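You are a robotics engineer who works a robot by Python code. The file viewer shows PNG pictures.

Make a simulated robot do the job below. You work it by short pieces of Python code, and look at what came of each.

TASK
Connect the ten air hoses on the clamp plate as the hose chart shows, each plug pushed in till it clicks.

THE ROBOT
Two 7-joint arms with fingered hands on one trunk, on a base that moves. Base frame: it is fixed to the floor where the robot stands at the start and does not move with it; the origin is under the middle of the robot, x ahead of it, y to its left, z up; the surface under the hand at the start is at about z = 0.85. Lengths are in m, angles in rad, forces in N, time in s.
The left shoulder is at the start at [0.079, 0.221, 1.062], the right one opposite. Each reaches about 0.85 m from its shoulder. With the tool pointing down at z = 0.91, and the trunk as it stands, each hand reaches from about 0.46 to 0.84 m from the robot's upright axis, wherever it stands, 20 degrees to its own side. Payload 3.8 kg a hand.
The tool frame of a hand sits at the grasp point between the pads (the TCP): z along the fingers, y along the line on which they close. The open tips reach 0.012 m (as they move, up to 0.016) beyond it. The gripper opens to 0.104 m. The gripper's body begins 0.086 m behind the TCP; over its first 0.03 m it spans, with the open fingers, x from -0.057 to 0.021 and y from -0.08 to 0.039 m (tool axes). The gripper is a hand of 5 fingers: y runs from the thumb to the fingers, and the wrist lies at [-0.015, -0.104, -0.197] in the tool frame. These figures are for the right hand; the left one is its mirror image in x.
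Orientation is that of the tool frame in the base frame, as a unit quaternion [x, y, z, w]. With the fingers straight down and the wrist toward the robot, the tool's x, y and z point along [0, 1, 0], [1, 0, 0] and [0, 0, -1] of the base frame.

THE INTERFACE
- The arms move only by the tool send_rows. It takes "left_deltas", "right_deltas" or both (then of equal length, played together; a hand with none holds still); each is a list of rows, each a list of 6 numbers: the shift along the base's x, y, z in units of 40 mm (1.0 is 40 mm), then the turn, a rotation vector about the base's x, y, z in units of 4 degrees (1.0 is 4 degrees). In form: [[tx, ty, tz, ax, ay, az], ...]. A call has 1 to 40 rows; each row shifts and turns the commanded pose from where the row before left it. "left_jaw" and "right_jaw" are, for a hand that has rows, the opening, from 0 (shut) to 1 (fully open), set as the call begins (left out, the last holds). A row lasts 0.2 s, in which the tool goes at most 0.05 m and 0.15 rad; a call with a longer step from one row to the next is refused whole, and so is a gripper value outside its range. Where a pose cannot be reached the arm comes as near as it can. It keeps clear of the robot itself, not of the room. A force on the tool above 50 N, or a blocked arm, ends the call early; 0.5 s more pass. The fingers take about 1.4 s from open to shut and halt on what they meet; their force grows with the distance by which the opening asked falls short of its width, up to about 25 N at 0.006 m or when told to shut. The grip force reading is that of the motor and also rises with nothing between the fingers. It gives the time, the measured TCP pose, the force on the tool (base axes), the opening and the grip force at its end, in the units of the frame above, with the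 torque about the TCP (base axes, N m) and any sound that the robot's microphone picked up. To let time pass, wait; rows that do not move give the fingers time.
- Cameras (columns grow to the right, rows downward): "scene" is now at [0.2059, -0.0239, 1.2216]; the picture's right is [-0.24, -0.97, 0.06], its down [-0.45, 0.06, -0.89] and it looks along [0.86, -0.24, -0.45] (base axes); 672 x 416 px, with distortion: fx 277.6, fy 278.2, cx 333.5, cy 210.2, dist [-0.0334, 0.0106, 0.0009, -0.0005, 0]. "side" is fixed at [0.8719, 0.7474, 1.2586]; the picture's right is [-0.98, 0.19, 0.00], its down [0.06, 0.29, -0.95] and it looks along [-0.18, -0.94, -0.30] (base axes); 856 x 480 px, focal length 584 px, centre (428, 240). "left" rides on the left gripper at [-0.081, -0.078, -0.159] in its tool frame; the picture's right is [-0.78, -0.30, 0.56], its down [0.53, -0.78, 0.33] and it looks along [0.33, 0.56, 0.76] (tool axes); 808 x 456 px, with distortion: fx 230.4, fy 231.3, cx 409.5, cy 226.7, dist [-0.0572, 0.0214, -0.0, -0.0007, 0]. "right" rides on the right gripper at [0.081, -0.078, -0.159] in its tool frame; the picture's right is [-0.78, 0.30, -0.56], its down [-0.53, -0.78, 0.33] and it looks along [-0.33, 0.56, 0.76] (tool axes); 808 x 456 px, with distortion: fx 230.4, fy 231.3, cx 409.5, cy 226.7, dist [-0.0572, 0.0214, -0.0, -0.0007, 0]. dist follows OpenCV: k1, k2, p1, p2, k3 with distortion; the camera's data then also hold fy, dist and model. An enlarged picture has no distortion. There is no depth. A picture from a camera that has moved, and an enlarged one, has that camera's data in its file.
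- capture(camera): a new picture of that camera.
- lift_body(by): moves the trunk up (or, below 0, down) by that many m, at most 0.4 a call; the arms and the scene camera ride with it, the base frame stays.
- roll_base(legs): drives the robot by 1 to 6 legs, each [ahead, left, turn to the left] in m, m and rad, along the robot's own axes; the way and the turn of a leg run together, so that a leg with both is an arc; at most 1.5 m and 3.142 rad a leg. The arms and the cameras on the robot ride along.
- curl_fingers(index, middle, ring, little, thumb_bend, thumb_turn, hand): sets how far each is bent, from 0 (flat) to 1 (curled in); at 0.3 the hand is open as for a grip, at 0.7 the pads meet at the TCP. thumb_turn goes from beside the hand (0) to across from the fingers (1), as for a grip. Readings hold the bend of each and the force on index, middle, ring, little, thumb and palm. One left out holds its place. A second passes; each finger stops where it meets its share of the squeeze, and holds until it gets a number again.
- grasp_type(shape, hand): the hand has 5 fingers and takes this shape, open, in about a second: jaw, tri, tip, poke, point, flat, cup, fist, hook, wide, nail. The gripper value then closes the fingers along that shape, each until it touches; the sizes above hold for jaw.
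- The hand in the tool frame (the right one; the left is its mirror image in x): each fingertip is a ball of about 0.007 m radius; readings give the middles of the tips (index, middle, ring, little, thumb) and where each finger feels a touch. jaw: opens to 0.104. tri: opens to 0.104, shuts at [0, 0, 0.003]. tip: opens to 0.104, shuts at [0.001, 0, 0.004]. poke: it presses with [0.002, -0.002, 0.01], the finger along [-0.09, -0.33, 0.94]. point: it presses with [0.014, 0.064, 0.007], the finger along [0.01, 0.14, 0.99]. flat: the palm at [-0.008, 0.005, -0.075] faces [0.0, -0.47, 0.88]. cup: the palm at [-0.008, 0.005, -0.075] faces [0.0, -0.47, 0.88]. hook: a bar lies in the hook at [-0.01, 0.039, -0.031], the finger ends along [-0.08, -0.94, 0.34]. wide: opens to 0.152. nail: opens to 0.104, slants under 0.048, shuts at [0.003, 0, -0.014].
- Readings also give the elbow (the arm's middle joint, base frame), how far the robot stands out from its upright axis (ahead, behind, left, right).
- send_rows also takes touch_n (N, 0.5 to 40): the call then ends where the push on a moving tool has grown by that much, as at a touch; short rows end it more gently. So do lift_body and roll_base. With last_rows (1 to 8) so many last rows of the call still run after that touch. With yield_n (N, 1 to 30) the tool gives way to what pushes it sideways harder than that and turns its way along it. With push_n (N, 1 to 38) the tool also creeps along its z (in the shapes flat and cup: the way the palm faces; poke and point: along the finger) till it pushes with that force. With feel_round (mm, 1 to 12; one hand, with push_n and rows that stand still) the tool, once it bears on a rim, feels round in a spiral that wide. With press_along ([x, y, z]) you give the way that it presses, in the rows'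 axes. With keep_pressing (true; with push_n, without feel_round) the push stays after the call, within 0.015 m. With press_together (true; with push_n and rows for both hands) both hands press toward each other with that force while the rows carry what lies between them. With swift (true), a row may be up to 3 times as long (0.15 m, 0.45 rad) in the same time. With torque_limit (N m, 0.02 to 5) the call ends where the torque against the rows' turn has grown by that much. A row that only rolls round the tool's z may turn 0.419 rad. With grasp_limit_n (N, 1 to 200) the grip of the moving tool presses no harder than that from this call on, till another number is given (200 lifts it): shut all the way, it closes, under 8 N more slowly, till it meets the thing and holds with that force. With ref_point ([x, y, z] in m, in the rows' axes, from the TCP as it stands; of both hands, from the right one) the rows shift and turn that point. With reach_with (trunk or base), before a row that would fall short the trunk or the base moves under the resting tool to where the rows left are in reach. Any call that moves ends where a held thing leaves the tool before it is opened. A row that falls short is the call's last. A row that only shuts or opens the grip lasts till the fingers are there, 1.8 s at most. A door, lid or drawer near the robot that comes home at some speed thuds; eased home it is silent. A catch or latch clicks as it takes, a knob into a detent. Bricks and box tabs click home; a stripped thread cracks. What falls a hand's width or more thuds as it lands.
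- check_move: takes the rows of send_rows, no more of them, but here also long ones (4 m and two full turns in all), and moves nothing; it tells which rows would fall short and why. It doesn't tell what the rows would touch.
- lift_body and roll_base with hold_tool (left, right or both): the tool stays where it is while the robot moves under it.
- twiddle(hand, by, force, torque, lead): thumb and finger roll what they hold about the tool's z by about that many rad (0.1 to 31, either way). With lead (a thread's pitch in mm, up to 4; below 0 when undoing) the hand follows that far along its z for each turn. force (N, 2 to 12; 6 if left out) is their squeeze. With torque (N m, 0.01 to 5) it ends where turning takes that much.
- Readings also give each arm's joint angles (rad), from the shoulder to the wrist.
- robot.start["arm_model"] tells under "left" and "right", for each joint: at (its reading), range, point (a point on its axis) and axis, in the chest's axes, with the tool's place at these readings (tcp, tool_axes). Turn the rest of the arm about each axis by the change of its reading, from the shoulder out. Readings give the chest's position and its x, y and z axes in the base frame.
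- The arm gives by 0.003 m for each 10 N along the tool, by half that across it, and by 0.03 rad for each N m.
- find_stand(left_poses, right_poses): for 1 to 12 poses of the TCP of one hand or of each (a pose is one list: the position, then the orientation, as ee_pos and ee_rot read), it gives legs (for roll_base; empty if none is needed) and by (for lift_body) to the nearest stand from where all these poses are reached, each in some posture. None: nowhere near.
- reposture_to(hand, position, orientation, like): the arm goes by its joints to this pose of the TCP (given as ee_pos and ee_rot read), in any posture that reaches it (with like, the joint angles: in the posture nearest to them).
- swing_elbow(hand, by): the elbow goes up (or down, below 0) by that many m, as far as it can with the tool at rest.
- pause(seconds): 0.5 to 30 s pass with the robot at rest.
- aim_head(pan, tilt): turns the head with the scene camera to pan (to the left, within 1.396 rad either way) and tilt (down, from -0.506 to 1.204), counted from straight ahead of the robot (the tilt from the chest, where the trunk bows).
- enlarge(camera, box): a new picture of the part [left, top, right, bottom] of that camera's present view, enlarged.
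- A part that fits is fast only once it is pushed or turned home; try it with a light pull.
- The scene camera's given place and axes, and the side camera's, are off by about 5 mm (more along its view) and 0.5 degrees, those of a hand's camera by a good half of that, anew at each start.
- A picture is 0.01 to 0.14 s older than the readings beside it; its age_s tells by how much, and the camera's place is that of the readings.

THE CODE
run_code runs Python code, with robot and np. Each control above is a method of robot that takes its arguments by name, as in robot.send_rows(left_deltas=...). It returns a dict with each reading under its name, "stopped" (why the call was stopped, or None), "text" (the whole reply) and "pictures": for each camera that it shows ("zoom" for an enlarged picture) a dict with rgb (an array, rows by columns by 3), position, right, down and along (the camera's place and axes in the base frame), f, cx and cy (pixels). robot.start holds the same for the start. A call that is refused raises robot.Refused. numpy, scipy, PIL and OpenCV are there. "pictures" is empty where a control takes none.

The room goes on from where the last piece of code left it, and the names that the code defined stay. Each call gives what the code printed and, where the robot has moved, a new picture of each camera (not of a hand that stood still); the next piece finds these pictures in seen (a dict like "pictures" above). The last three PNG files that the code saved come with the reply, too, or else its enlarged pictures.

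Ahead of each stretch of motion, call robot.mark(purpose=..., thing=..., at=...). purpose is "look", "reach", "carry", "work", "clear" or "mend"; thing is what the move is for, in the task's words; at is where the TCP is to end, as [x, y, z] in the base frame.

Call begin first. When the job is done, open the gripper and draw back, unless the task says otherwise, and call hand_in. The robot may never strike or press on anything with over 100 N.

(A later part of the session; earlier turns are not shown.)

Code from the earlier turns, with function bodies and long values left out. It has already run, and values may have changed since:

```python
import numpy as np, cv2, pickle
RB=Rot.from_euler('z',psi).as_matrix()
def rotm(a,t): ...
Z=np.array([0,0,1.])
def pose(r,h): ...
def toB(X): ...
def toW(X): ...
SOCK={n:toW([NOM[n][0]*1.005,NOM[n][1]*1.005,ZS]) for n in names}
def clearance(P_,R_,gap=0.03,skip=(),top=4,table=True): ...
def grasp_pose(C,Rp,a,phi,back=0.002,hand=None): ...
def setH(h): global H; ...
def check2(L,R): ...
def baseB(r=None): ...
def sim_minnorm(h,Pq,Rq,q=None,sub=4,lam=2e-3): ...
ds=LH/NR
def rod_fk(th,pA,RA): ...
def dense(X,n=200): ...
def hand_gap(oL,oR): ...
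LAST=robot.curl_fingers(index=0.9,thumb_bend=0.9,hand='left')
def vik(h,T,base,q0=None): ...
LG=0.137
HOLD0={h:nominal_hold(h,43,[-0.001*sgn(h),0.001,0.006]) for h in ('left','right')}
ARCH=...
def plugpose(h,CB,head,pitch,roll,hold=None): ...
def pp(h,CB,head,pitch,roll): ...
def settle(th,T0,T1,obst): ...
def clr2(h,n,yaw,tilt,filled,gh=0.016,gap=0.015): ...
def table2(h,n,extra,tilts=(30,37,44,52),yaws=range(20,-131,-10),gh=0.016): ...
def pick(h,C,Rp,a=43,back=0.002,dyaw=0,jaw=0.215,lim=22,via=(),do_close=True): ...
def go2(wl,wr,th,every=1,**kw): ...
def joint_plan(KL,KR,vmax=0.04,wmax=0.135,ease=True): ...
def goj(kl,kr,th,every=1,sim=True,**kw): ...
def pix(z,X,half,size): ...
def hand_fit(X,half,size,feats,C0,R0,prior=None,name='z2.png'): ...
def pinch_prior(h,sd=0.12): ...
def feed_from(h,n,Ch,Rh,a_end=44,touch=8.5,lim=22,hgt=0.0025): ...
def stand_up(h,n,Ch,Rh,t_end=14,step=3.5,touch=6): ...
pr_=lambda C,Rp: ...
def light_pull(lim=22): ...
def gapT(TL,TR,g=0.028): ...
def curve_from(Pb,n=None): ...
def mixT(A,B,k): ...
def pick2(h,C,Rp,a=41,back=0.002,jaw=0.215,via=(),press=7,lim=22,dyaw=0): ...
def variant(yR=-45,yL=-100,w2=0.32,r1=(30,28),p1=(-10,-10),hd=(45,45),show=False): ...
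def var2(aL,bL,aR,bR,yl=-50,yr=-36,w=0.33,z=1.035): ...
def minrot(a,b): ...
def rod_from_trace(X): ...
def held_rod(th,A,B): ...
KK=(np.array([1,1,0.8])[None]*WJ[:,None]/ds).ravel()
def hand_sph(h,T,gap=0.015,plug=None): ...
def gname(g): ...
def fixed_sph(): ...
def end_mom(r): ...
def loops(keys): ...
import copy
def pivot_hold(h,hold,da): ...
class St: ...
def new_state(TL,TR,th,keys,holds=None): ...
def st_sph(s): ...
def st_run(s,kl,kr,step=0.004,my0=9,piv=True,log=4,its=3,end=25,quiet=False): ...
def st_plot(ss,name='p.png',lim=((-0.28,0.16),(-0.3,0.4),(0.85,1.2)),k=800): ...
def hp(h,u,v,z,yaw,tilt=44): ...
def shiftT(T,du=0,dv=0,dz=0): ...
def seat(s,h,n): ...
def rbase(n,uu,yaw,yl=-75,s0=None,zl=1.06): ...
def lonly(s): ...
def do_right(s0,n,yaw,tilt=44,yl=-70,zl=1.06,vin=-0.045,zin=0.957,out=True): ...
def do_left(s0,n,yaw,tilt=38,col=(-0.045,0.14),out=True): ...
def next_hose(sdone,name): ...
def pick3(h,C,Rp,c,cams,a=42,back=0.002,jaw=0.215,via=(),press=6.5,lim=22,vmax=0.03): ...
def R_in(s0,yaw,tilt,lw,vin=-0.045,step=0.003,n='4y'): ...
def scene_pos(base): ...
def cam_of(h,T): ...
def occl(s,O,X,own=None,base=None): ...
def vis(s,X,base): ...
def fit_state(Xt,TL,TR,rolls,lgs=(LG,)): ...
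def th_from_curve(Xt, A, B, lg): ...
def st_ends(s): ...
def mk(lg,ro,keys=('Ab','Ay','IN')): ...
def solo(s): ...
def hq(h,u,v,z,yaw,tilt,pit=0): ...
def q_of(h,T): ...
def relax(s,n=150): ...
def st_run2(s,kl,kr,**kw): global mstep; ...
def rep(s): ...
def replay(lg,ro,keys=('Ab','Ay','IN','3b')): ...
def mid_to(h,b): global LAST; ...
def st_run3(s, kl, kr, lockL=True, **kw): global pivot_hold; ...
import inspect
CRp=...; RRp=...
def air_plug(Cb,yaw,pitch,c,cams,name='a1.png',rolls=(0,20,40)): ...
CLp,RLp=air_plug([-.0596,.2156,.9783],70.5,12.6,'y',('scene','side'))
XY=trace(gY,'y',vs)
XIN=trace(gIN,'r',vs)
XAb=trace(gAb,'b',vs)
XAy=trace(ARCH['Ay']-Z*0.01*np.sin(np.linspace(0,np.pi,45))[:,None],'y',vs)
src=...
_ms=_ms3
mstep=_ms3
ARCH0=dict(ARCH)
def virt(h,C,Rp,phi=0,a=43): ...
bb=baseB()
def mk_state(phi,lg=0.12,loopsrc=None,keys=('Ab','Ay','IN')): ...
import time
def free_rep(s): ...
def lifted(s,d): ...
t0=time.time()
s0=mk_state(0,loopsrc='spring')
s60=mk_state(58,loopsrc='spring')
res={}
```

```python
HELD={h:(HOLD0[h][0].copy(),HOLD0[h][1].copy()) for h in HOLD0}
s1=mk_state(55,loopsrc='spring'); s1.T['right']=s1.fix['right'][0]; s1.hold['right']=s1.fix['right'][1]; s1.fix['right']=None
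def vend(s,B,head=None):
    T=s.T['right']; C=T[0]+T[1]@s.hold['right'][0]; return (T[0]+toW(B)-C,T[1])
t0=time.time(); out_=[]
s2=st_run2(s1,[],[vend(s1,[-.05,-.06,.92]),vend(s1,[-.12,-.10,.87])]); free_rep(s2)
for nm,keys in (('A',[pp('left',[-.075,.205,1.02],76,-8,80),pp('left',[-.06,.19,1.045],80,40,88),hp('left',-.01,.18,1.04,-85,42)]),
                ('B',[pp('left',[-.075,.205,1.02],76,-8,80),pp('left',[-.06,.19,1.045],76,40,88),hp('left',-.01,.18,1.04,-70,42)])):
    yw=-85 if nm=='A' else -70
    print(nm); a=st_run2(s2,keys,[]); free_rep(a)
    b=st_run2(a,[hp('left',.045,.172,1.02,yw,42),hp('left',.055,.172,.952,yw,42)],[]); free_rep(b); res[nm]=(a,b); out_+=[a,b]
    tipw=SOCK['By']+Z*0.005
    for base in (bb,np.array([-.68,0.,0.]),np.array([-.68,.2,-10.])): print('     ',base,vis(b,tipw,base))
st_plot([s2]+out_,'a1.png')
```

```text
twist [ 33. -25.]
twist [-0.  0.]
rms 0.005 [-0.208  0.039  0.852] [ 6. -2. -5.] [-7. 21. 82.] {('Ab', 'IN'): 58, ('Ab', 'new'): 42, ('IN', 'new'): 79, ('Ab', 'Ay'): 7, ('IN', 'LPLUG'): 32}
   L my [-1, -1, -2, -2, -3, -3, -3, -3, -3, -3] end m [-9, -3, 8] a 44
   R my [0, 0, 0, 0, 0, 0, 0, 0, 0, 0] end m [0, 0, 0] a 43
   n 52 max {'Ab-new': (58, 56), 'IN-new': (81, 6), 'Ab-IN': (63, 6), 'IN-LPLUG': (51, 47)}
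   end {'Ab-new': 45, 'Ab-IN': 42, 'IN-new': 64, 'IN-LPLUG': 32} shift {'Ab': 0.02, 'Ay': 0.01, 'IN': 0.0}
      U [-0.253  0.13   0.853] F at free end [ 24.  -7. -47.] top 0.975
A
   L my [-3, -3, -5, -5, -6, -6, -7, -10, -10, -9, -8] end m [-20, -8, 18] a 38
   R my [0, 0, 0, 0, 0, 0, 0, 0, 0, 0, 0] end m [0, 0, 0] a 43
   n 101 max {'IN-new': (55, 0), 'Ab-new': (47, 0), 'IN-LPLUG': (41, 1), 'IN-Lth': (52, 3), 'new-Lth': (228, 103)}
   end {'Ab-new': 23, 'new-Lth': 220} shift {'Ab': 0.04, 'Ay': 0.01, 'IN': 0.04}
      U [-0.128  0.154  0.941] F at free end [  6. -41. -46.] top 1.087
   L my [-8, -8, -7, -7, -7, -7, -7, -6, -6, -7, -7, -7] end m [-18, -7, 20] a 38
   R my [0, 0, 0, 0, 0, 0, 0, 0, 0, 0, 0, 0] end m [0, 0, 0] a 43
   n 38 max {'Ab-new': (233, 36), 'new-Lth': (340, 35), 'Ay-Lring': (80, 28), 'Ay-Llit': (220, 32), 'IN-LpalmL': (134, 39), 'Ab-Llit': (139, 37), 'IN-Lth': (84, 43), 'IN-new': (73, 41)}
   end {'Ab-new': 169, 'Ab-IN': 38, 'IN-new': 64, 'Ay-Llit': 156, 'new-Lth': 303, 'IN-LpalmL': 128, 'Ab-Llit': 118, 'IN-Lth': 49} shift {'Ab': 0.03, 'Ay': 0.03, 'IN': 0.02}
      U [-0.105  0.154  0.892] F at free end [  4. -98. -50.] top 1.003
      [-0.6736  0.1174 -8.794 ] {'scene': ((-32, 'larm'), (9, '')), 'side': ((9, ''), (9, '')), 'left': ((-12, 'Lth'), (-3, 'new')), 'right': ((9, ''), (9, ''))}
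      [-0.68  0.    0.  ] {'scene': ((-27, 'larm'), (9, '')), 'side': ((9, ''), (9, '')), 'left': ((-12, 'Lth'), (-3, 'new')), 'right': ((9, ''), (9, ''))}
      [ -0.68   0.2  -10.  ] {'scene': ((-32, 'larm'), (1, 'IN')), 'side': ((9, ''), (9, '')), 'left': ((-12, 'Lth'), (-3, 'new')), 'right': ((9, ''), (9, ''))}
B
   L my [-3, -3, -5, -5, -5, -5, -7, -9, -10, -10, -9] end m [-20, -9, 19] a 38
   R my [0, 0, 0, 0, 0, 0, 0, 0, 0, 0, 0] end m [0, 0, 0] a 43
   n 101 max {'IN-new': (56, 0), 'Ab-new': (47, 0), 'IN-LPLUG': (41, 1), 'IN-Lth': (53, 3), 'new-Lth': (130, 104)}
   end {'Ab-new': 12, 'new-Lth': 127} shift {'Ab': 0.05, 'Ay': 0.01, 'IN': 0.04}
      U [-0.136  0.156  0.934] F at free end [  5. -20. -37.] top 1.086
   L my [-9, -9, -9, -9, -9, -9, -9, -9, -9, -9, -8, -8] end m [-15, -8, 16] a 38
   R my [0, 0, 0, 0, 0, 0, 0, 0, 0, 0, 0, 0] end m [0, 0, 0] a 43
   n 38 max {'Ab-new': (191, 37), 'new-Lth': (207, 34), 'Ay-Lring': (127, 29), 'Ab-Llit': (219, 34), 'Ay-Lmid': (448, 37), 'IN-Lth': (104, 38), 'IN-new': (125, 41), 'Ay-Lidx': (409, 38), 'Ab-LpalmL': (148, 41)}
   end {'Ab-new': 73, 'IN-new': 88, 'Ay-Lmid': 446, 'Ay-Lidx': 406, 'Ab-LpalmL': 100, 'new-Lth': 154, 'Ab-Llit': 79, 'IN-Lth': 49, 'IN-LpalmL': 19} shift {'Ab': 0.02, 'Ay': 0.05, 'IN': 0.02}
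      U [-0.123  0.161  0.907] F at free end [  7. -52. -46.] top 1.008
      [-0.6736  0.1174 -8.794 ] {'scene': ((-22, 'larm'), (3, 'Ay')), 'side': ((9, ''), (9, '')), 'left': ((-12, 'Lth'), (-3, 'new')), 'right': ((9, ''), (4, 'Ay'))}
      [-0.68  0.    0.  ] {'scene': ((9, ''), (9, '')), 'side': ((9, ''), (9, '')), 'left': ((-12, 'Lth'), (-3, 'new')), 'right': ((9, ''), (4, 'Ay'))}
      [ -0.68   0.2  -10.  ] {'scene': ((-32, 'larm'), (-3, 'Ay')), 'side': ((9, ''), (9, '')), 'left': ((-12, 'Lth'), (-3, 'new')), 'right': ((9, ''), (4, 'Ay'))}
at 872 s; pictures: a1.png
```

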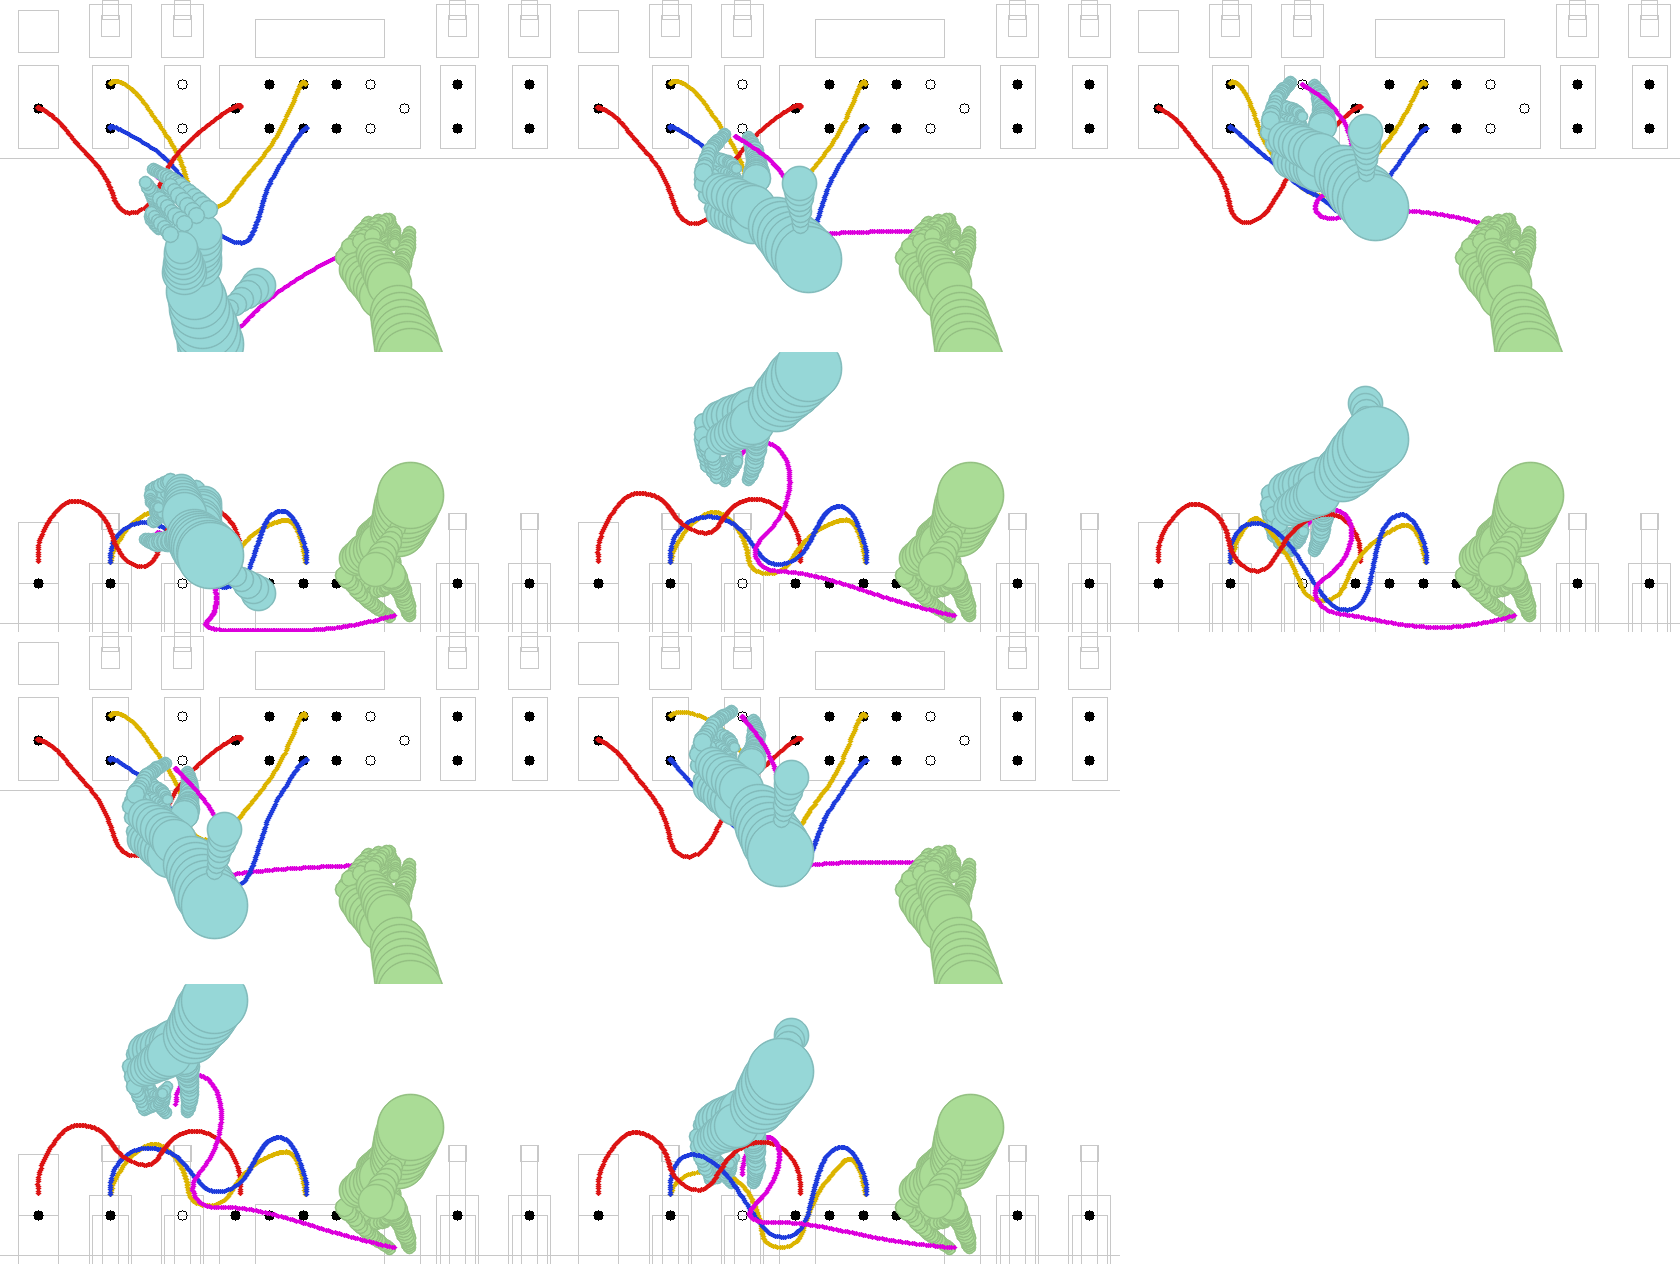

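```python
out_=[]; yw=-80
keys=[pp('left',[-.075,.205,1.02],76,-8,80),pp('left',[-.06,.19,1.045],78,40,88),hp('left',-.01,.18,1.04,yw,40)]
for nm,e in (('C',[-.13,-.17,.88]),('D',[-.10,-.17,.93]),('E',[-.18,-.14,.95])):
    print(nm); a=st_run2(s2,keys,[vend(s2,e)]); free_rep(a)
    b=st_run2(a,[hp('left',.045,.172,1.02,yw,40),hp('left',.055,.172,.952,yw,40)],[]); free_rep(b); res[nm]=(a,b); out_+=[b]
def nohands(s): return ({},{k:r['X'] for k,r in s.rods.items()})
st_plot(out_+[nohands(s) for s in out_],'a1.png')
```

```text
C
   L my [-3, -2, -3, -3, -3, -2, -2, -3, -4, -5, -7] end m [-23, -7, 23] a 44
   R my [0, 0, 0, 0, 0, 0, 0, 0, 0, 0, 0] end m [0, 0, 0] a 43
   n 104 max {'Ab-new': (117, 103), 'IN-LPLUG': (53, 0), 'IN-Lth': (49, 4)}
   end {'Ab-new': 82} shift {'Ab': 0.07, 'Ay': 0.01, 'IN': 0.05}
      U [-0.073  0.082  0.926] F at free end [ 10.   3. -25.] top 1.085
   L my [-7, -7, -10, -11, -13, -10, -10, -10, -10, -10, -10, -10] end m [-19, -10, 15] a 36
   R my [0, 0, 0, 0, 0, 0, 0, 0, 0, 0, 0, 0] end m [0, 0, 0] a 43
   n 38 max {'Ab-new': (166, 11), 'Ab-IN': (96, 41), 'Ay-new': (84, 20), 'new-Lth': (117, 28), 'Ay-Lring': (129, 30), 'Ay-Llit': (361, 35), 'Ab-Llit': (130, 41), 'IN-Lth': (64, 37), 'IN-LpalmL': (204, 45), 'IN-new': (44, 37)}
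   end {'Ab-IN': 94, 'IN-new': 42, 'Ay-Llit': 191, 'IN-LpalmL': 204, 'Ab-Llit': 97, 'IN-Lth': 38, 'new-Lth': 16} shift {'Ab': 0.02, 'Ay': 0.04, 'IN': 0.02}
      U [-0.049  0.078  0.857] F at free end [ 19.  27. -30.] top 1.003
D
   L my [-3, -2, -2, -3, -2, -2, -2, -2, -3, -4, -6] end m [-23, -6, 23] a 44
   R my [0, 0, 0, 0, 0, 0, 0, 0, 0, 0, 0] end m [0, 0, 0] a 43
   n 110 max {'IN-new': (54, 0), 'Ab-new': (146, 113), 'IN-LPLUG': (52, 1), 'IN-Lth': (50, 6), 'Ay-new': (46, 116)}
   end {'Ay-new': 17} shift {'Ab': 0.06, 'Ay': 0.01, 'IN': 0.05}
      U [-0.072  0.091  0.922] F at free end [  8.   4. -34.] top 1.084
   L my [-6, -6, -8, -10, -11, -12, -10, -10, -10, -10, -10, -10] end m [-20, -10, 16] a 37
   R my [0, 0, 0, 0, 0, 0, 0, 0, 0, 0, 0, 0] end m [0, 0, 0] a 43
   n 38 max {'Ay-new': (104, 25), 'Ab-IN': (98, 40), 'new-Lth': (117, 32), 'Ay-Lring': (85, 29), 'Ay-Llit': (301, 33), 'Ab-Llit': (139, 39), 'IN-LpalmL': (200, 44), 'IN-new': (50, 40)}
   end {'Ay-new': 90, 'Ab-IN': 83, 'IN-new': 32, 'Ay-Llit': 148, 'IN-LpalmL': 182, 'Ab-Llit': 116, 'new-Lth': 79, 'IN-Lth': 34} shift {'Ab': 0.02, 'Ay': 0.06, 'IN': 0.02}
      U [-0.061  0.081  0.862] F at free end [ 11.  15. -41.] top 1.003
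E
   L my [-3, -3, -3, -4, -4, -5, -7, -9, -12, -9, -9] end m [-20, -9, 17] a 38
   R my [0, 0, 0, 0, 0, 0, 0, 0, 0, 0, 0] end m [0, 0, 0] a 43
   n 113 max {'Ab-new': (48, 65), 'IN-new': (54, 0), 'IN-LPLUG': (54, 1), 'IN-Lth': (55, 7), 'new-Lth': (158, 117)}
   end {'Ab-new': 35, 'new-Lth': 157} shift {'Ab': 0.02, 'Ay': 0.01, 'IN': 0.04}
      U [-0.132  0.118  0.941] F at free end [ 14.  20. -34.] top 1.088
   L my [-9, -9, -9, -9, -9, -9, -9, -9, -9, -9, -9, -9] end m [-19, -9, 16] a 38
   R my [0, 0, 0, 0, 0, 0, 0, 0, 0, 0, 0, 0] end m [0, 0, 0] a 43
   n 38 max {'Ab-new': (76, 44), 'new-Lth': (223, 31), 'Ay-Lring': (123, 30), 'Ay-Llit': (357, 36), 'IN-Lth': (74, 37), 'Ab-Llit': (110, 44), 'IN-LpalmL': (94, 45), 'IN-new': (45, 37)}
   end {'Ab-new': 74, 'Ab-IN': 20, 'IN-new': 35, 'Ay-Llit': 180, 'new-Lth': 190, 'Ab-Llit': 101, 'IN-LpalmL': 94, 'IN-Lth': 45} shift {'Ab': 0.03, 'Ay': 0.04, 'IN': 0.01}
      U [-0.108  0.104  0.893] F at free end [ 45.  74. -54.] top 1.006
at 872 s; pictures: a1.png
```

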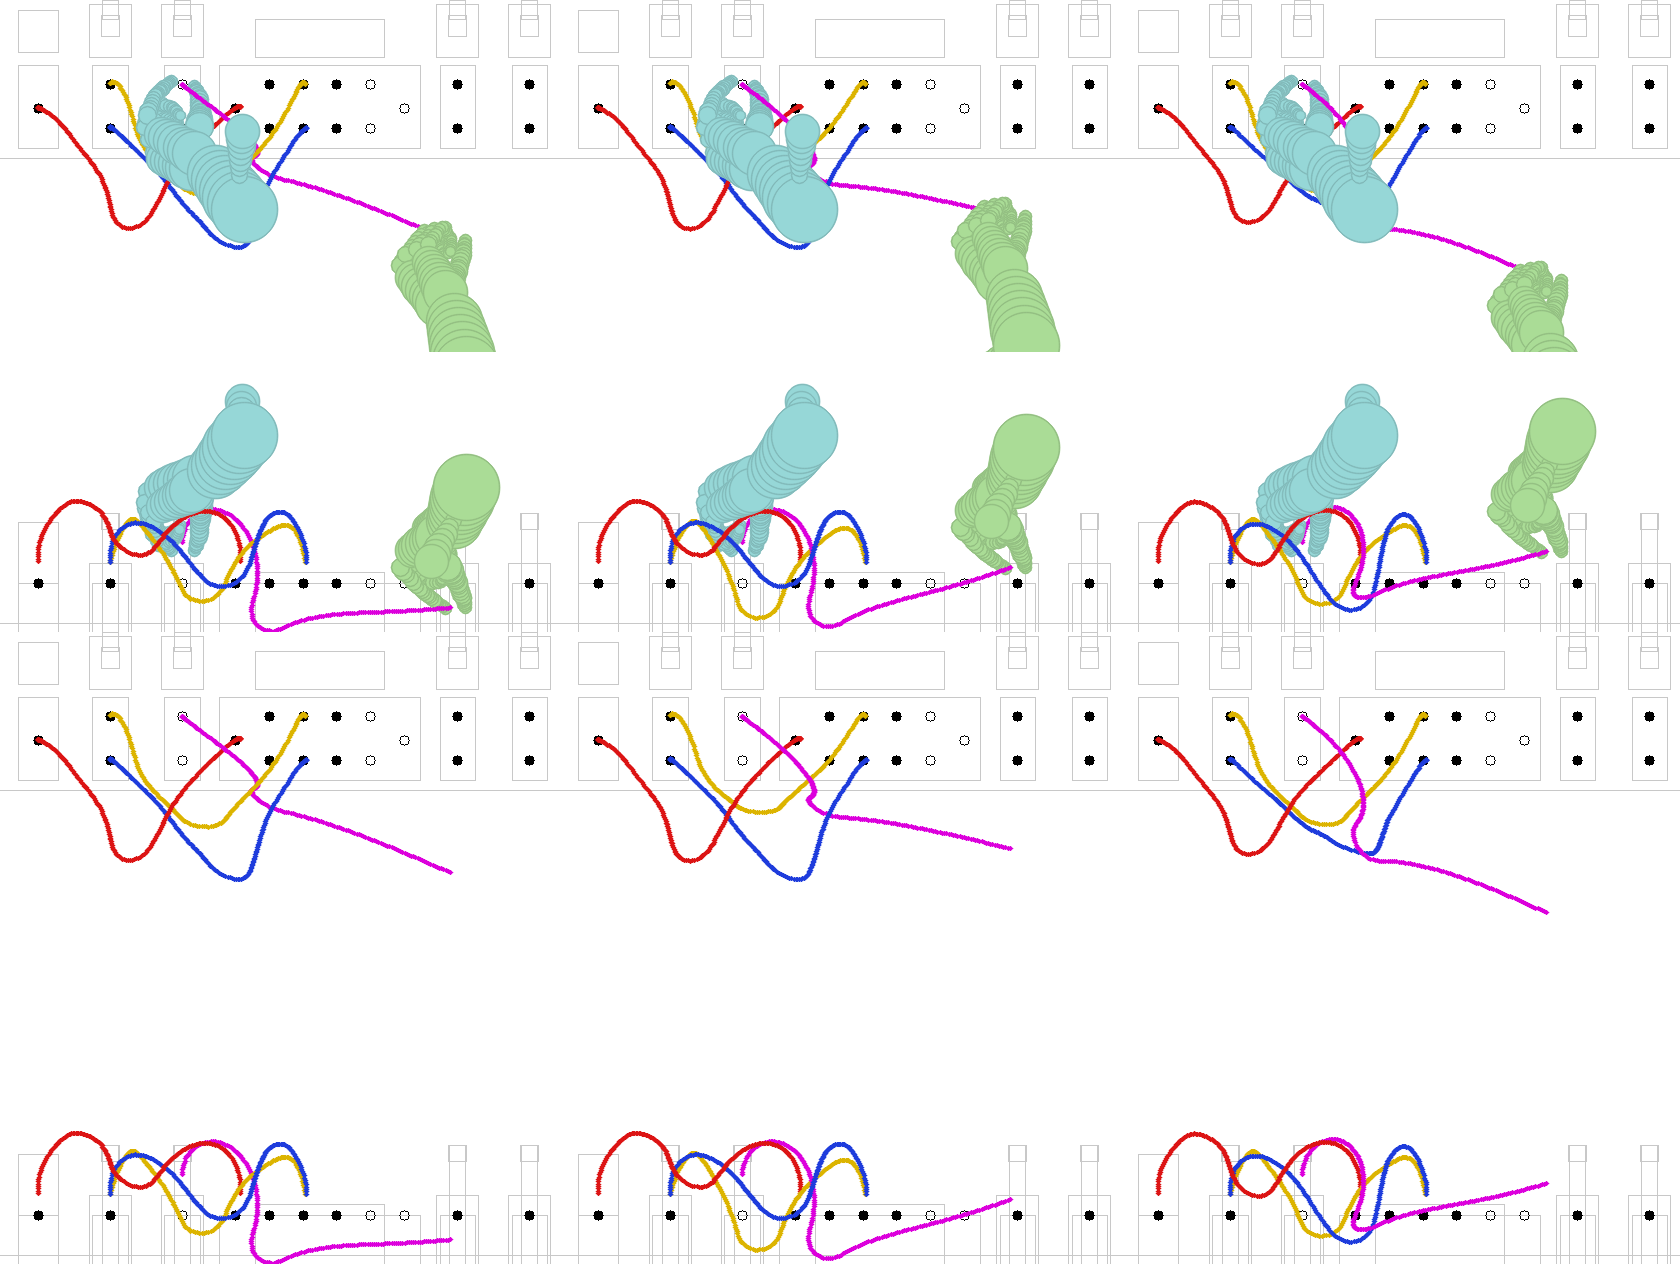

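```python
sE=seat(res['E'][1],'left','By')
sE=st_run2(sE,[hp('left',.04,.172,.99,yw,40),hp('left',-.05,.2,1.12,yw,40),hp('left',-.2,.3,1.15,yw,40)],[],quiet=False); free_rep(sE)
sE.on['left']=False
for k in ('3b','3y','1y'): sE.rods[k]=rod_from_trace(ARCH[k])
sT=st_run2(sE,[],[vend(sE,[-.17,-.2,.93]),vend(sE,[-.19,-.15,.857])]); free_rep(sT)
r=sT.rods['new']; X,Rs=rod_fk(r['th'],*r['A']); d=Rs[-1][:,2]@RB; print('end dir',d.round(2),'heading %.0f'%np.degrees(np.arctan2(d[1],d[0])),'up',(Rs[-1][:,0]@RB).round(2))
st_plot([nohands(sE),nohands(sT)],'a1.png')
```

```text
R my [0, 0, 0, 0, 0, 0, 0, 0, 0, 0, 0] end m [0, 0, 0] a 43
   n 119 max {'Ab-new': (76, 17), 'IN-new': (292, 100), 'Ab-Ay': (190, 3), 'Ab-IN': (152, 0), 'Ay-new': (79, 9), 'Ay-Llit': (370, 5), 'IN-LpalmL': (364, 0), 'new-Lth': (369, 14), 'Ab-LpalmL': (90, 0), 'IN-Lth': (83, 6), 'Ay-LpalmL': (116, 1), 'Ay-Lring': (66, 17), 'IN-Llit': (55, 15)}
   end {'Ab-new': 59, 'IN-new': 291, 'Ab-IN': 18, 'Ay-new': 19} shift {'Ab': 0.01, 'Ay': 0.01, 'IN': 0.02}
      U [-0.116  0.11   0.91 ] F at free end [ 34.  44. -42.] top 0.998
   R my [0, 0, 0, 0, 0, 0, 0, 0, 0, 0, 0] end m [0, 0, 0] a 43
   n 46 max {'IN-new': (335, 41), 'Ab-new': (179, 26), 'Ay-new': (47, 52)}
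   end {'IN-new': 329, 'Ay-new': 37, 'Ab-new': 79, '1y-1y': 34, 'Ab-IN': 10} shift {'Ab': 0.02, 'Ay': 0.02, 'IN': 0.02, '3b': 0.0, '3y': 0.0, '1y': 0.0}
      U [-0.115  0.094  0.909] F at free end [ 80. 120.  -1.] top 0.994
end dir [-0.47 -0.86 -0.19] heading -118 up [-0.38  0.    0.92]
at 872 s; pictures: a1.png
```

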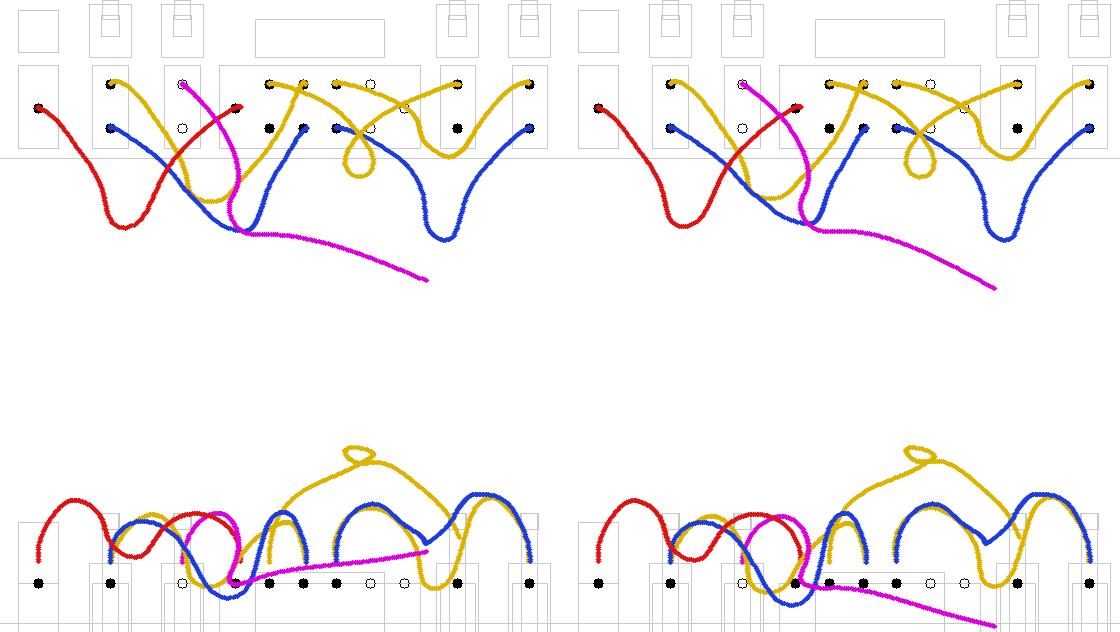

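```python
def take(s,h='right',roll=0,droll=0,a=43,pitch=None):
    """turn the free end of the model hose into a held plug"""
    s=copy.deepcopy(s); r=s.rods['new']; X,Rs=rod_fk(r['th'],*r['A']); d=Rs[-1][:,2]@RB; hd=np.degrees(np.arctan2(d[1],d[0])); pit=-np.degrees(np.arcsin(d[2])) if pitch is None else pitch
    s.hold[h]=pivot_hold(h,HOLD0[h],a-43); dd=rotm(np.cross(Z,Rs[-1][:,2]*[1,1,0])/np.linalg.norm(Rs[-1][:2,2]),np.radians(pit))@(Rs[-1][:,2]*[1,1,0]/np.linalg.norm(Rs[-1][:2,2]))
    s.T[h]=plugpose(h,toB(X[-1]+dd*0.013),hd,pit,roll,s.hold[h]); s.roll=(s.roll[0],0); A,B=st_ends(s); M=B[1].T@Rs[-1]; ro=np.degrees(np.arctan2(M[1,0],M[0,0])); s.roll=(s.roll[0],ro+droll); r['ball']=False; s.on[h]=True
    print('   taken: heading %.0f pitch %.0f roll offset %.0f'%(hd,pit,ro)); return s,hd
sT2=st_run2(sT,[],[vend(sT,[-.15,-.13,.857])],quiet=True); free_rep(sT2)
out_=[]
for nm,ro in (('std',0),('r60',60)):
    print(nm); s,hd=take(sT2,roll=ro,pitch=0)
    P=lambda B,h_,p_,r_:plugpose('right',B,h_,p_,r_,HOLD0['right'])
    a=st_run2(s,[],[P([-.17,-.11,.94],hd,-5,max(ro,30)),P([-.18,-.08,1.0],-85,10,80),P([-.17,-.06,1.0],-72,50,88),hp('right',-.13,-.05,.97,-65,45)]); free_rep(a)
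    b=st_run2(a,[],[hp('right',-.04,-.045,.952,-65,45),hp('right',.02,-.048,.952,-65,45),hp('right',.055,-.063,.952,-65,45)]); free_rep(b); res[nm]=(a,b); out_+=[a,b]
st_plot(out_,'a1.png'); st_plot([nohands(s) for s in out_],'a2.png')
```

```text
U [-0.114  0.125  0.904] F at free end [ 17.  -5. -34.] top 0.994
std
   taken: heading -107 pitch 0 roll offset 15
   R my [-2, 0, 0, 3, 5, 6, 8, 10, 11, 11, 11] end m [5, 10, 14] a 57
   n 140 max {'IN-new': (387, 2), 'Ab-new': (93, 6), 'Ab-IN': (77, 47)}
   end {'IN-new': 124, 'Ab-IN': 32, '1y-1y': 36} shift {'Ab': 0.05, 'Ay': 0.01, 'IN': 0.04, '3b': 0.0, '3y': 0.01, '1y': 0.0}
      U [-0.142  0.15   0.96 ] F at free end [ -26.  -13. -133.] top 1.035
   R my [10, 9, 7, 5, 4, 2, -1, -11, -12, -12, -10] end m [8, -10, 15] a 44
   n 55 max {'IN-new': (128, 1), '3b-Ridx': (465, 61), 'new-3b': (402, 44), '3b-Rmid': (42, 45), '3y-Ridx': (200, 62)}
   end {'new-3b': 152, 'Ab-new': 24, 'IN-new': 53, '1y-1y': 36, '3y-Ridx': 200, '3b-Ridx': 383, '3b-Rring': 10, '3b-Rlit': 14} shift {'Ab': 0.04, 'Ay': 0.01, 'IN': 0.04, '3b': 0.11, '3y': 0.03, '1y': 0.01}
      U [-0.119  0.063  0.98 ] F at free end [-109.  -89. -185.] top 1.024
r60
   taken: heading -107 pitch 0 roll offset -45
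   R my [-1, -1, 0, 2, 6, 7, 9, 10, 10, 10, 10] end m [9, 10, 12] a 46
   n 120 max {'IN-new': (373, 3), 'Ab-new': (124, 31), 'Ab-IN': (70, 89)}
   end {'IN-new': 109, 'Ab-IN': 24, '1y-1y': 36} shift {'Ab': 0.05, 'Ay': 0.01, 'IN': 0.04, '3b': 0.0, '3y': 0.01, '1y': 0.0}
      U [-0.148  0.149  0.982] F at free end [   8.   13. -142.] top 1.045
   R my [10, 8, 6, 4, 3, 1, 0, -7, -12, -9, -10] end m [8, -9, 13] a 42
   n 55 max {'IN-new': (122, 0), '3b-Ridx': (546, 51), 'new-3b': (297, 48), '3b-Rth': (120, 44), '3y-Ridx': (196, 59)}
   end {'IN-new': 51, 'new-3b': 94, '1y-1y': 34, 'Ab-new': 17, '3b-Ridx': 404, '3y-Ridx': 129, '3b-Rlit': 16} shift {'Ab': 0.05, 'Ay': 0.01, 'IN': 0.04, '3b': 0.1, '3y': 0.03, '1y': 0.01}
      U [-0.122  0.058  0.992] F at free end [ -55.  -62. -156.] top 1.030
at 872 s; pictures: a1.png, a2.png
```

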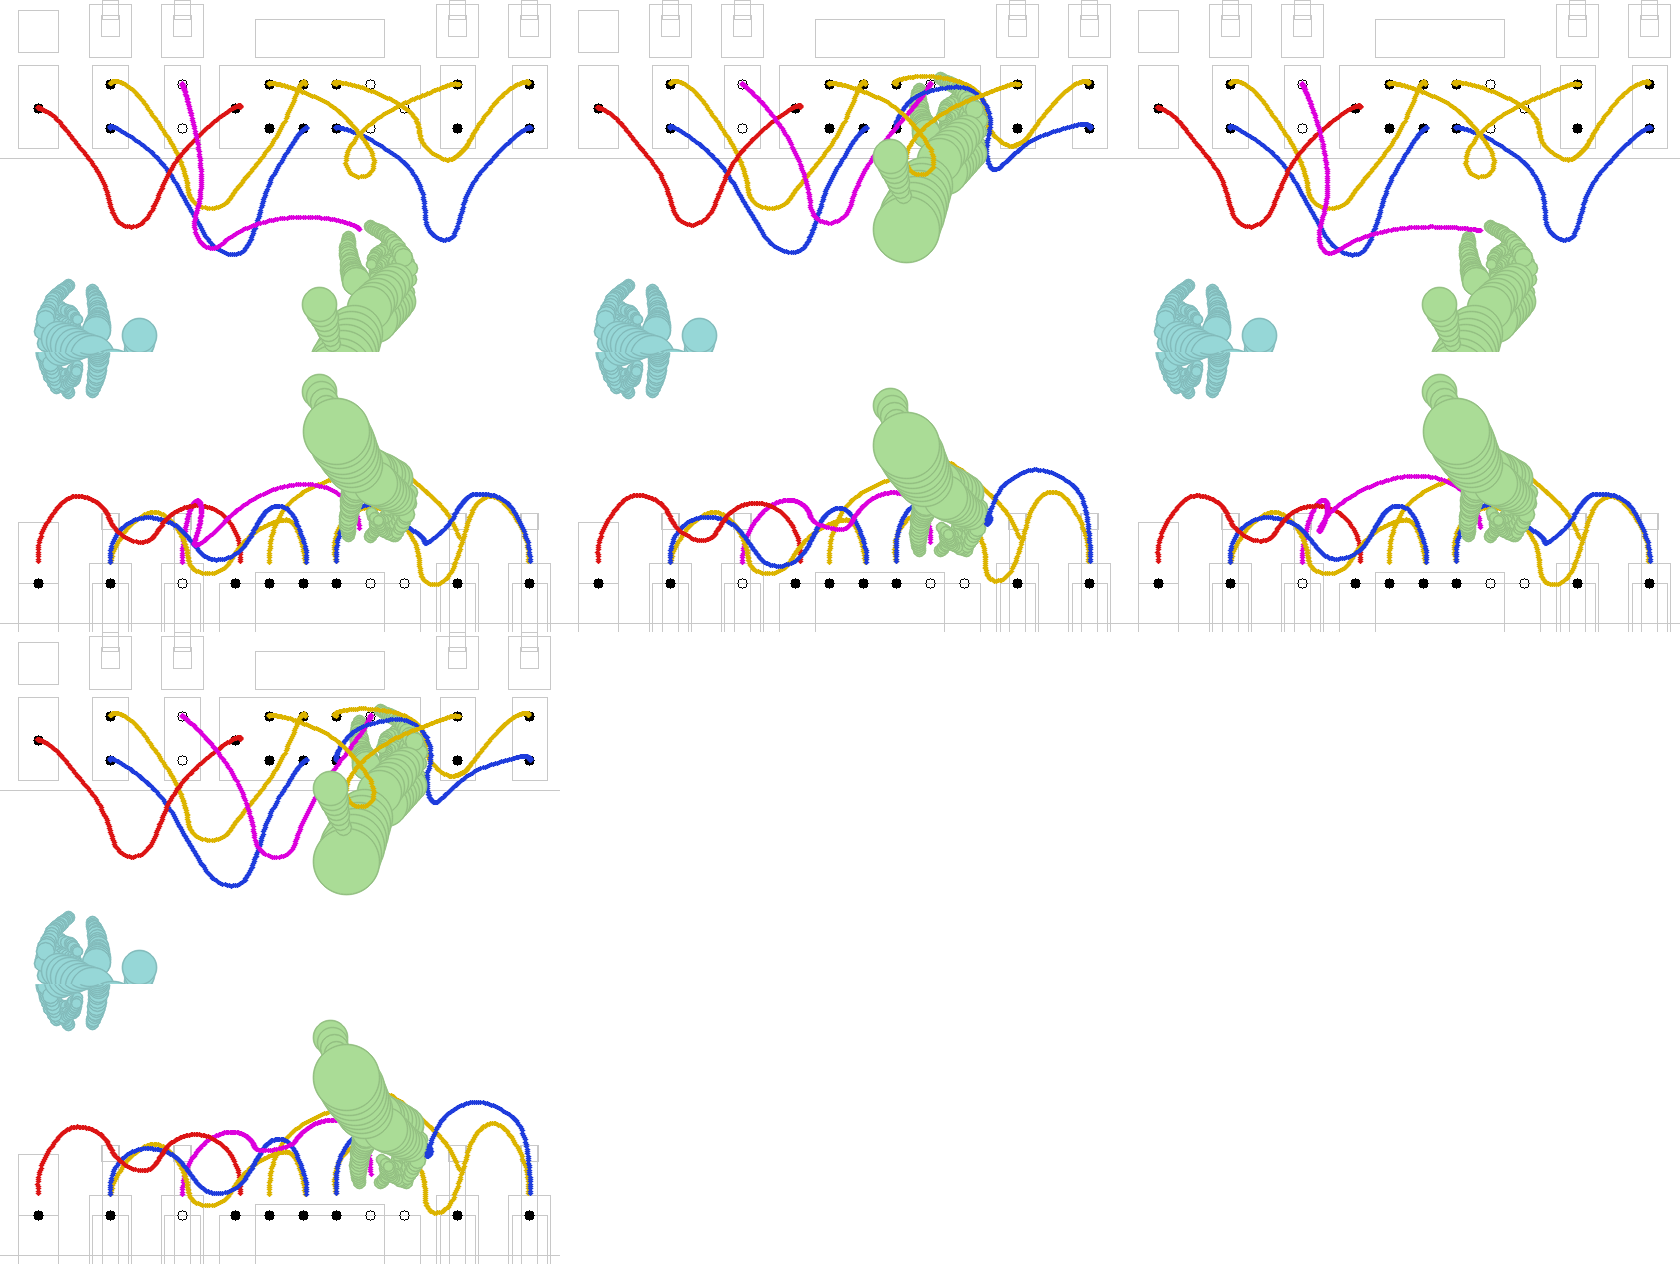

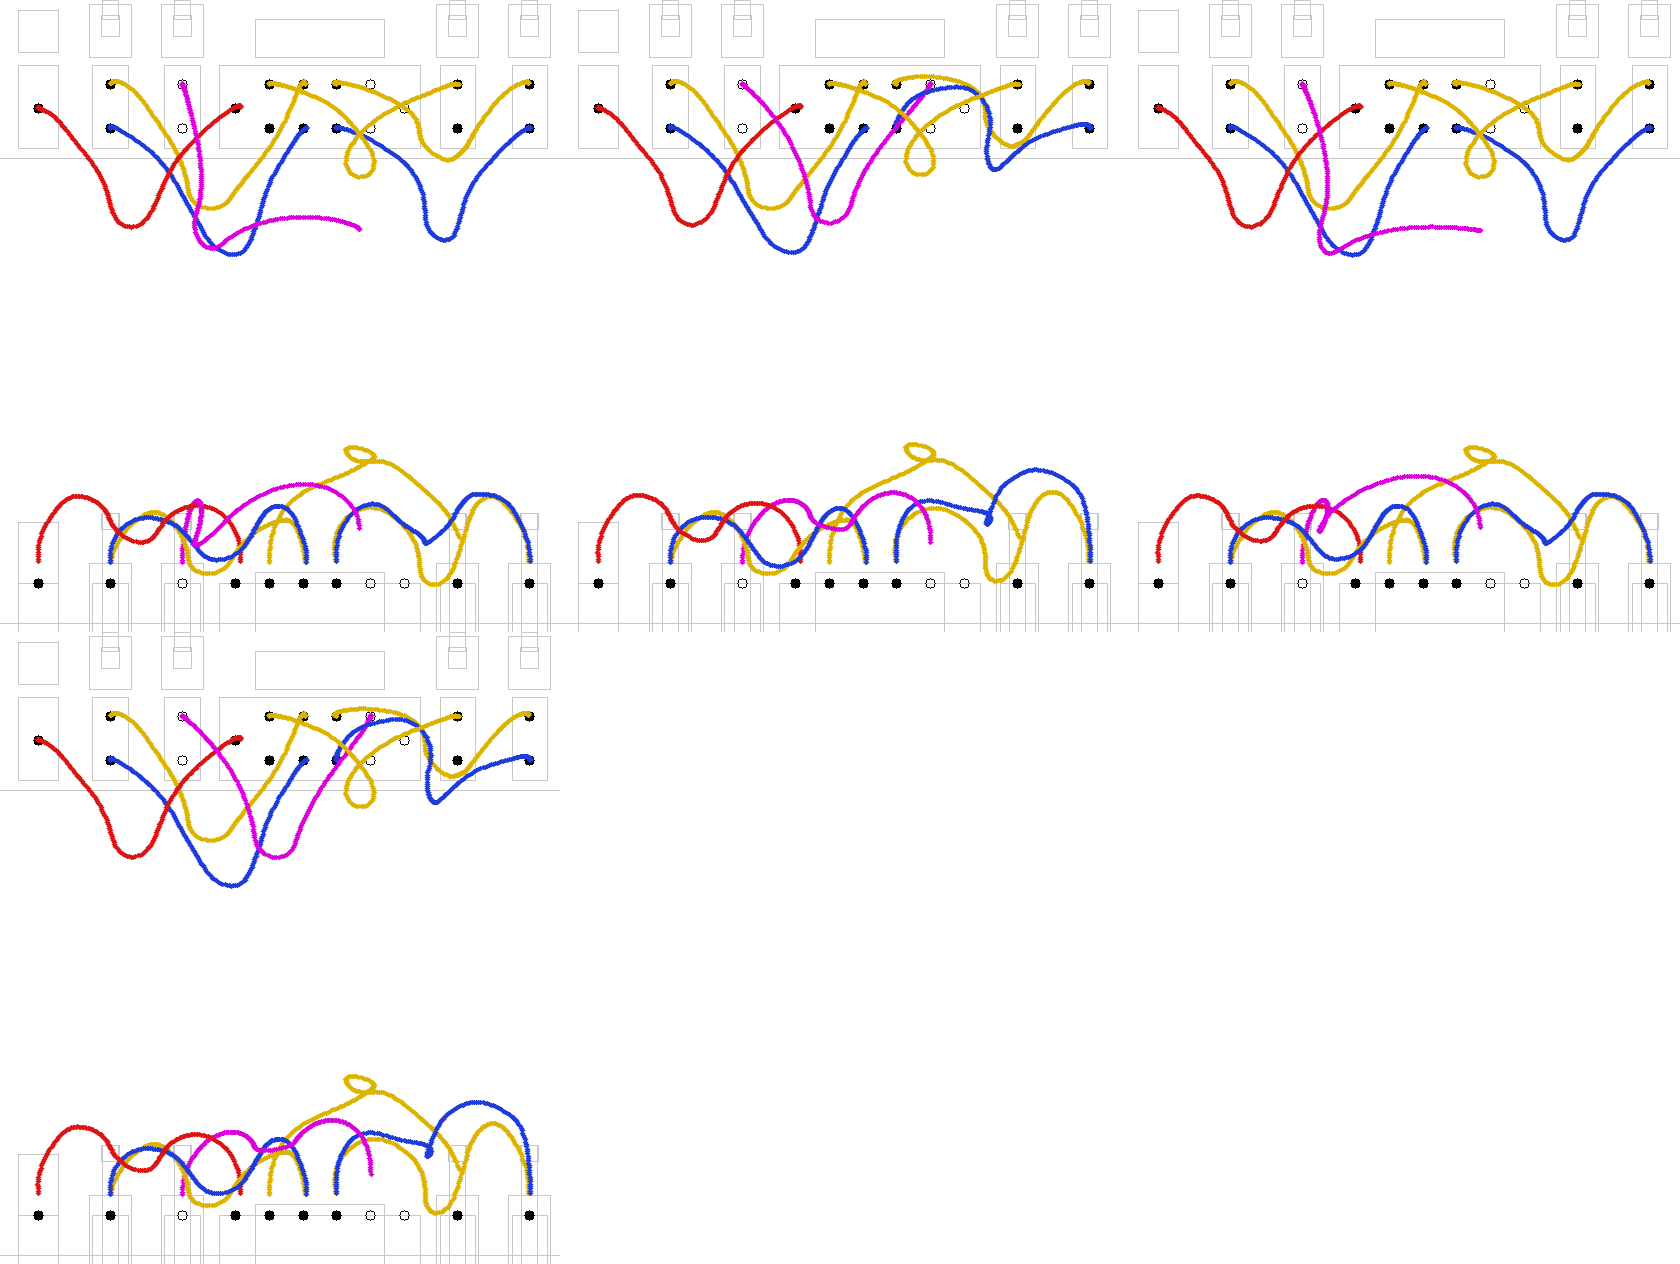

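```python
NOW={'Y3':XY,'IN':XIN,'Ab':XAb,'Ay':XAy}
def hose_gap(h,T,gap,H_=None,skip0=('Y3',)):
    S=hand_sph(h,T,gap); out={}
    for k,X in (H_ or NOW).items():
        D=dense(X,300); D=D[8:] if k in skip0 else D
        d=np.linalg.norm(S[:,None,:3]-D[None],axis=2)-S[:,3:4]-0.003; i=np.unravel_index(d.argmin(),d.shape)[0]; out[k]=(round(float(d.min())*1000),gname(S[i,4]))
    return out
for phi in (35,42,50,58):
    for a in (44,52,60):
        T=grasp_pose(CLp,RLp,a,phi,0.002,'left'); print(phi,a,hose_gap('left',T,0.022),clearance(*T,0.022,top=1))
```

```text
35 44 {'Y3': (16, 'Lth'), 'IN': (2, 'Lidx'), 'Ab': (3, 'Lidx'), 'Ay': (17, 'Lidx')} [(0.0616, 'table', 'camE')]
35 52 {'Y3': (18, 'Lidx'), 'IN': (4, 'Lidx'), 'Ab': (3, 'Lidx'), 'Ay': (19, 'Lidx')} [(0.0654, 'plugAb', 'idxT')]
35 60 {'Y3': (18, 'Lidx'), 'IN': (5, 'Lidx'), 'Ab': (3, 'Lidx'), 'Ay': (20, 'Lidx')} [(0.0654, 'plugAb', 'idxT')]
42 44 {'Y3': (17, 'Lth'), 'IN': (5, 'Lidx'), 'Ab': (5, 'Lidx'), 'Ay': (20, 'Lidx')} [(0.0495, 'table', 'camE')]
42 52 {'Y3': (18, 'Lidx'), 'IN': (6, 'Lidx'), 'Ab': (5, 'Lidx'), 'Ay': (22, 'Lidx')} [(0.067, 'A', 'thT')]
42 60 {'Y3': (18, 'Lidx'), 'IN': (6, 'Lidx'), 'Ab': (5, 'Lidx'), 'Ay': (22, 'Lidx')} [(0.067, 'A', 'thT')]
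50 44 {'Y3': (13, 'Lcam'), 'IN': (3, 'Lth'), 'Ab': (7, 'Lidx'), 'Ay': (23, 'Lidx')} [(0.036, 'table', 'camE')]
50 52 {'Y3': (18, 'Lidx'), 'IN': (5, 'Lth'), 'Ab': (7, 'Lidx'), 'Ay': (24, 'Lidx')} [(0.0538, 'table', 'camE')]
50 60 {'Y3': (18, 'Lidx'), 'IN': (6, 'Lth'), 'Ab': (7, 'Lidx'), 'Ay': (25, 'Lidx')} [(0.0645, 'A', 'thT')]
58 44 {'Y3': (-1, 'Lcam'), 'IN': (-1, 'Lth'), 'Ab': (10, 'Lidx'), 'Ay': (26, 'Lidx')} [(0.0229, 'table', 'camE')]
58 52 {'Y3': (18, 'Lidx'), 'IN': (2, 'Lth'), 'Ab': (10, 'Lidx'), 'Ay': (27, 'Lidx')} [(0.0381, 'table', 'camE')]
58 60 {'Y3': (18, 'Lidx'), 'IN': (4, 'Lth'), 'Ab': (10, 'Lidx'), 'Ay': (27, 'Lidx')} [(0.0532, 'table', 'camE')]
at 872 s; pictures: none, as the robot has not moved
```

```python
TG=grasp_pose(CLp,RLp,49,51,0.002,'left'); back=lambda T,d:(T[0]-T[1][:,2]*d,T[1])
TL0,TR0=pose(LAST,'left'),pose(LAST,'right')
pre=back(TG,0.022)
kl=[shiftT(TL0,-.01,0,0.0),shiftT(mixT(TL0,pre,0.3),-.02,-.005,.015),shiftT(mixT(TL0,back(TG,0.05),0.75),0,0,.012),pre]
kr=[hp('right',.035,-.068,.955,-62,45),hp('right',-.04,-.064,.955,-62,45),hp('right',-.14,-.068,.962,-62,45),hp('right',-.2,-.13,1.0,-58,45)]
o=joint_plan([TL0]+kl,[TR0]+kr,vmax=0.022,wmax=0.11)
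for h,oo in zip(('left','right'),o):
    setH(h); Q=sim_minnorm(h,oo[1],oo[2]); print(h,len(oo[0]),'q6 %.2f..%.2f q4 %.2f'%(Q[:,5].min(),Q[:,5].max(),Q[:,3].max()),Q[-1].round(2),min(clearance(P_,R_,0.02,top=1,table=False)[0] for P_,R_ in zip(oo[1],oo[2])))
    g=[hose_gap(h,T,0.022) for T in zip(oo[1],oo[2])]
    for k in NOW: print('   ',k,[x[k][0] for x in g][::2],g[-1][k])
print(hand_gap(*o)); check2(o[0][0],o[1][0])
sv=copy.deepcopy(res['E'][1]); sv.T['right']=kr[-1]; sv.on['right']=True; print(vis(sv,SOCK['By']+Z*0.008,bb), gapT(sv.T['left'],sv.T['right'],0.015), gapT(TG,kr[-1],0.015))
```

```text
left 20 q6 -1.99..-1.63 q4 2.05 [ 0.97  0.65 -1.38  1.89 -0.82 -1.63  0.98] (0.079, 'B', 'thT')
    Y3 [89, 91, 89, 81, 72, 61, 50, 38, 24, 17] (15, 'Lidx')
    IN [83, 88, 88, 85, 80, 71, 61, 49, 30, 14] (11, 'Lth')
    Ab [90, 94, 94, 89, 81, 71, 60, 48, 34, 24] (20, 'Lidx')
    Ay [93, 99, 99, 96, 88, 79, 70, 59, 47, 34] (32, 'Lidx')
right 20 q6 -1.56..-1.20 q4 2.39 [ 0.41  0.72 -0.38  2.39  0.19 -1.54  1.84] (0.0165, 'plug3b', 'thT')
    Y3 [27, 27, 34, 45, 58, 71, 84, 101, 139, 174] (181, 'Rth')
    IN [144, 148, 153, 163, 177, 193, 212, 235, 275, 310] (317, 'Rth')
    Ab [62, 60, 64, 77, 96, 117, 128, 140, 178, 213] (221, 'Rth')
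    Ay [66, 81, 97, 109, 122, 136, 152, 172, 210, 244] (251, 'Rth')
0.016
20 rows: ['every row is in reach']
{'scene': ((-45, 'larm'), (9, '')), 'side': ((9, ''), (9, '')), 'left': ((-10, 'Lth'), (-4, 'new')), 'right': ((9, ''), (3, 'new'))} (0.204, 'wristE', 'th1') (0.187, 'camE', 'thT')
at 874 s; pictures: scene, left, side
```

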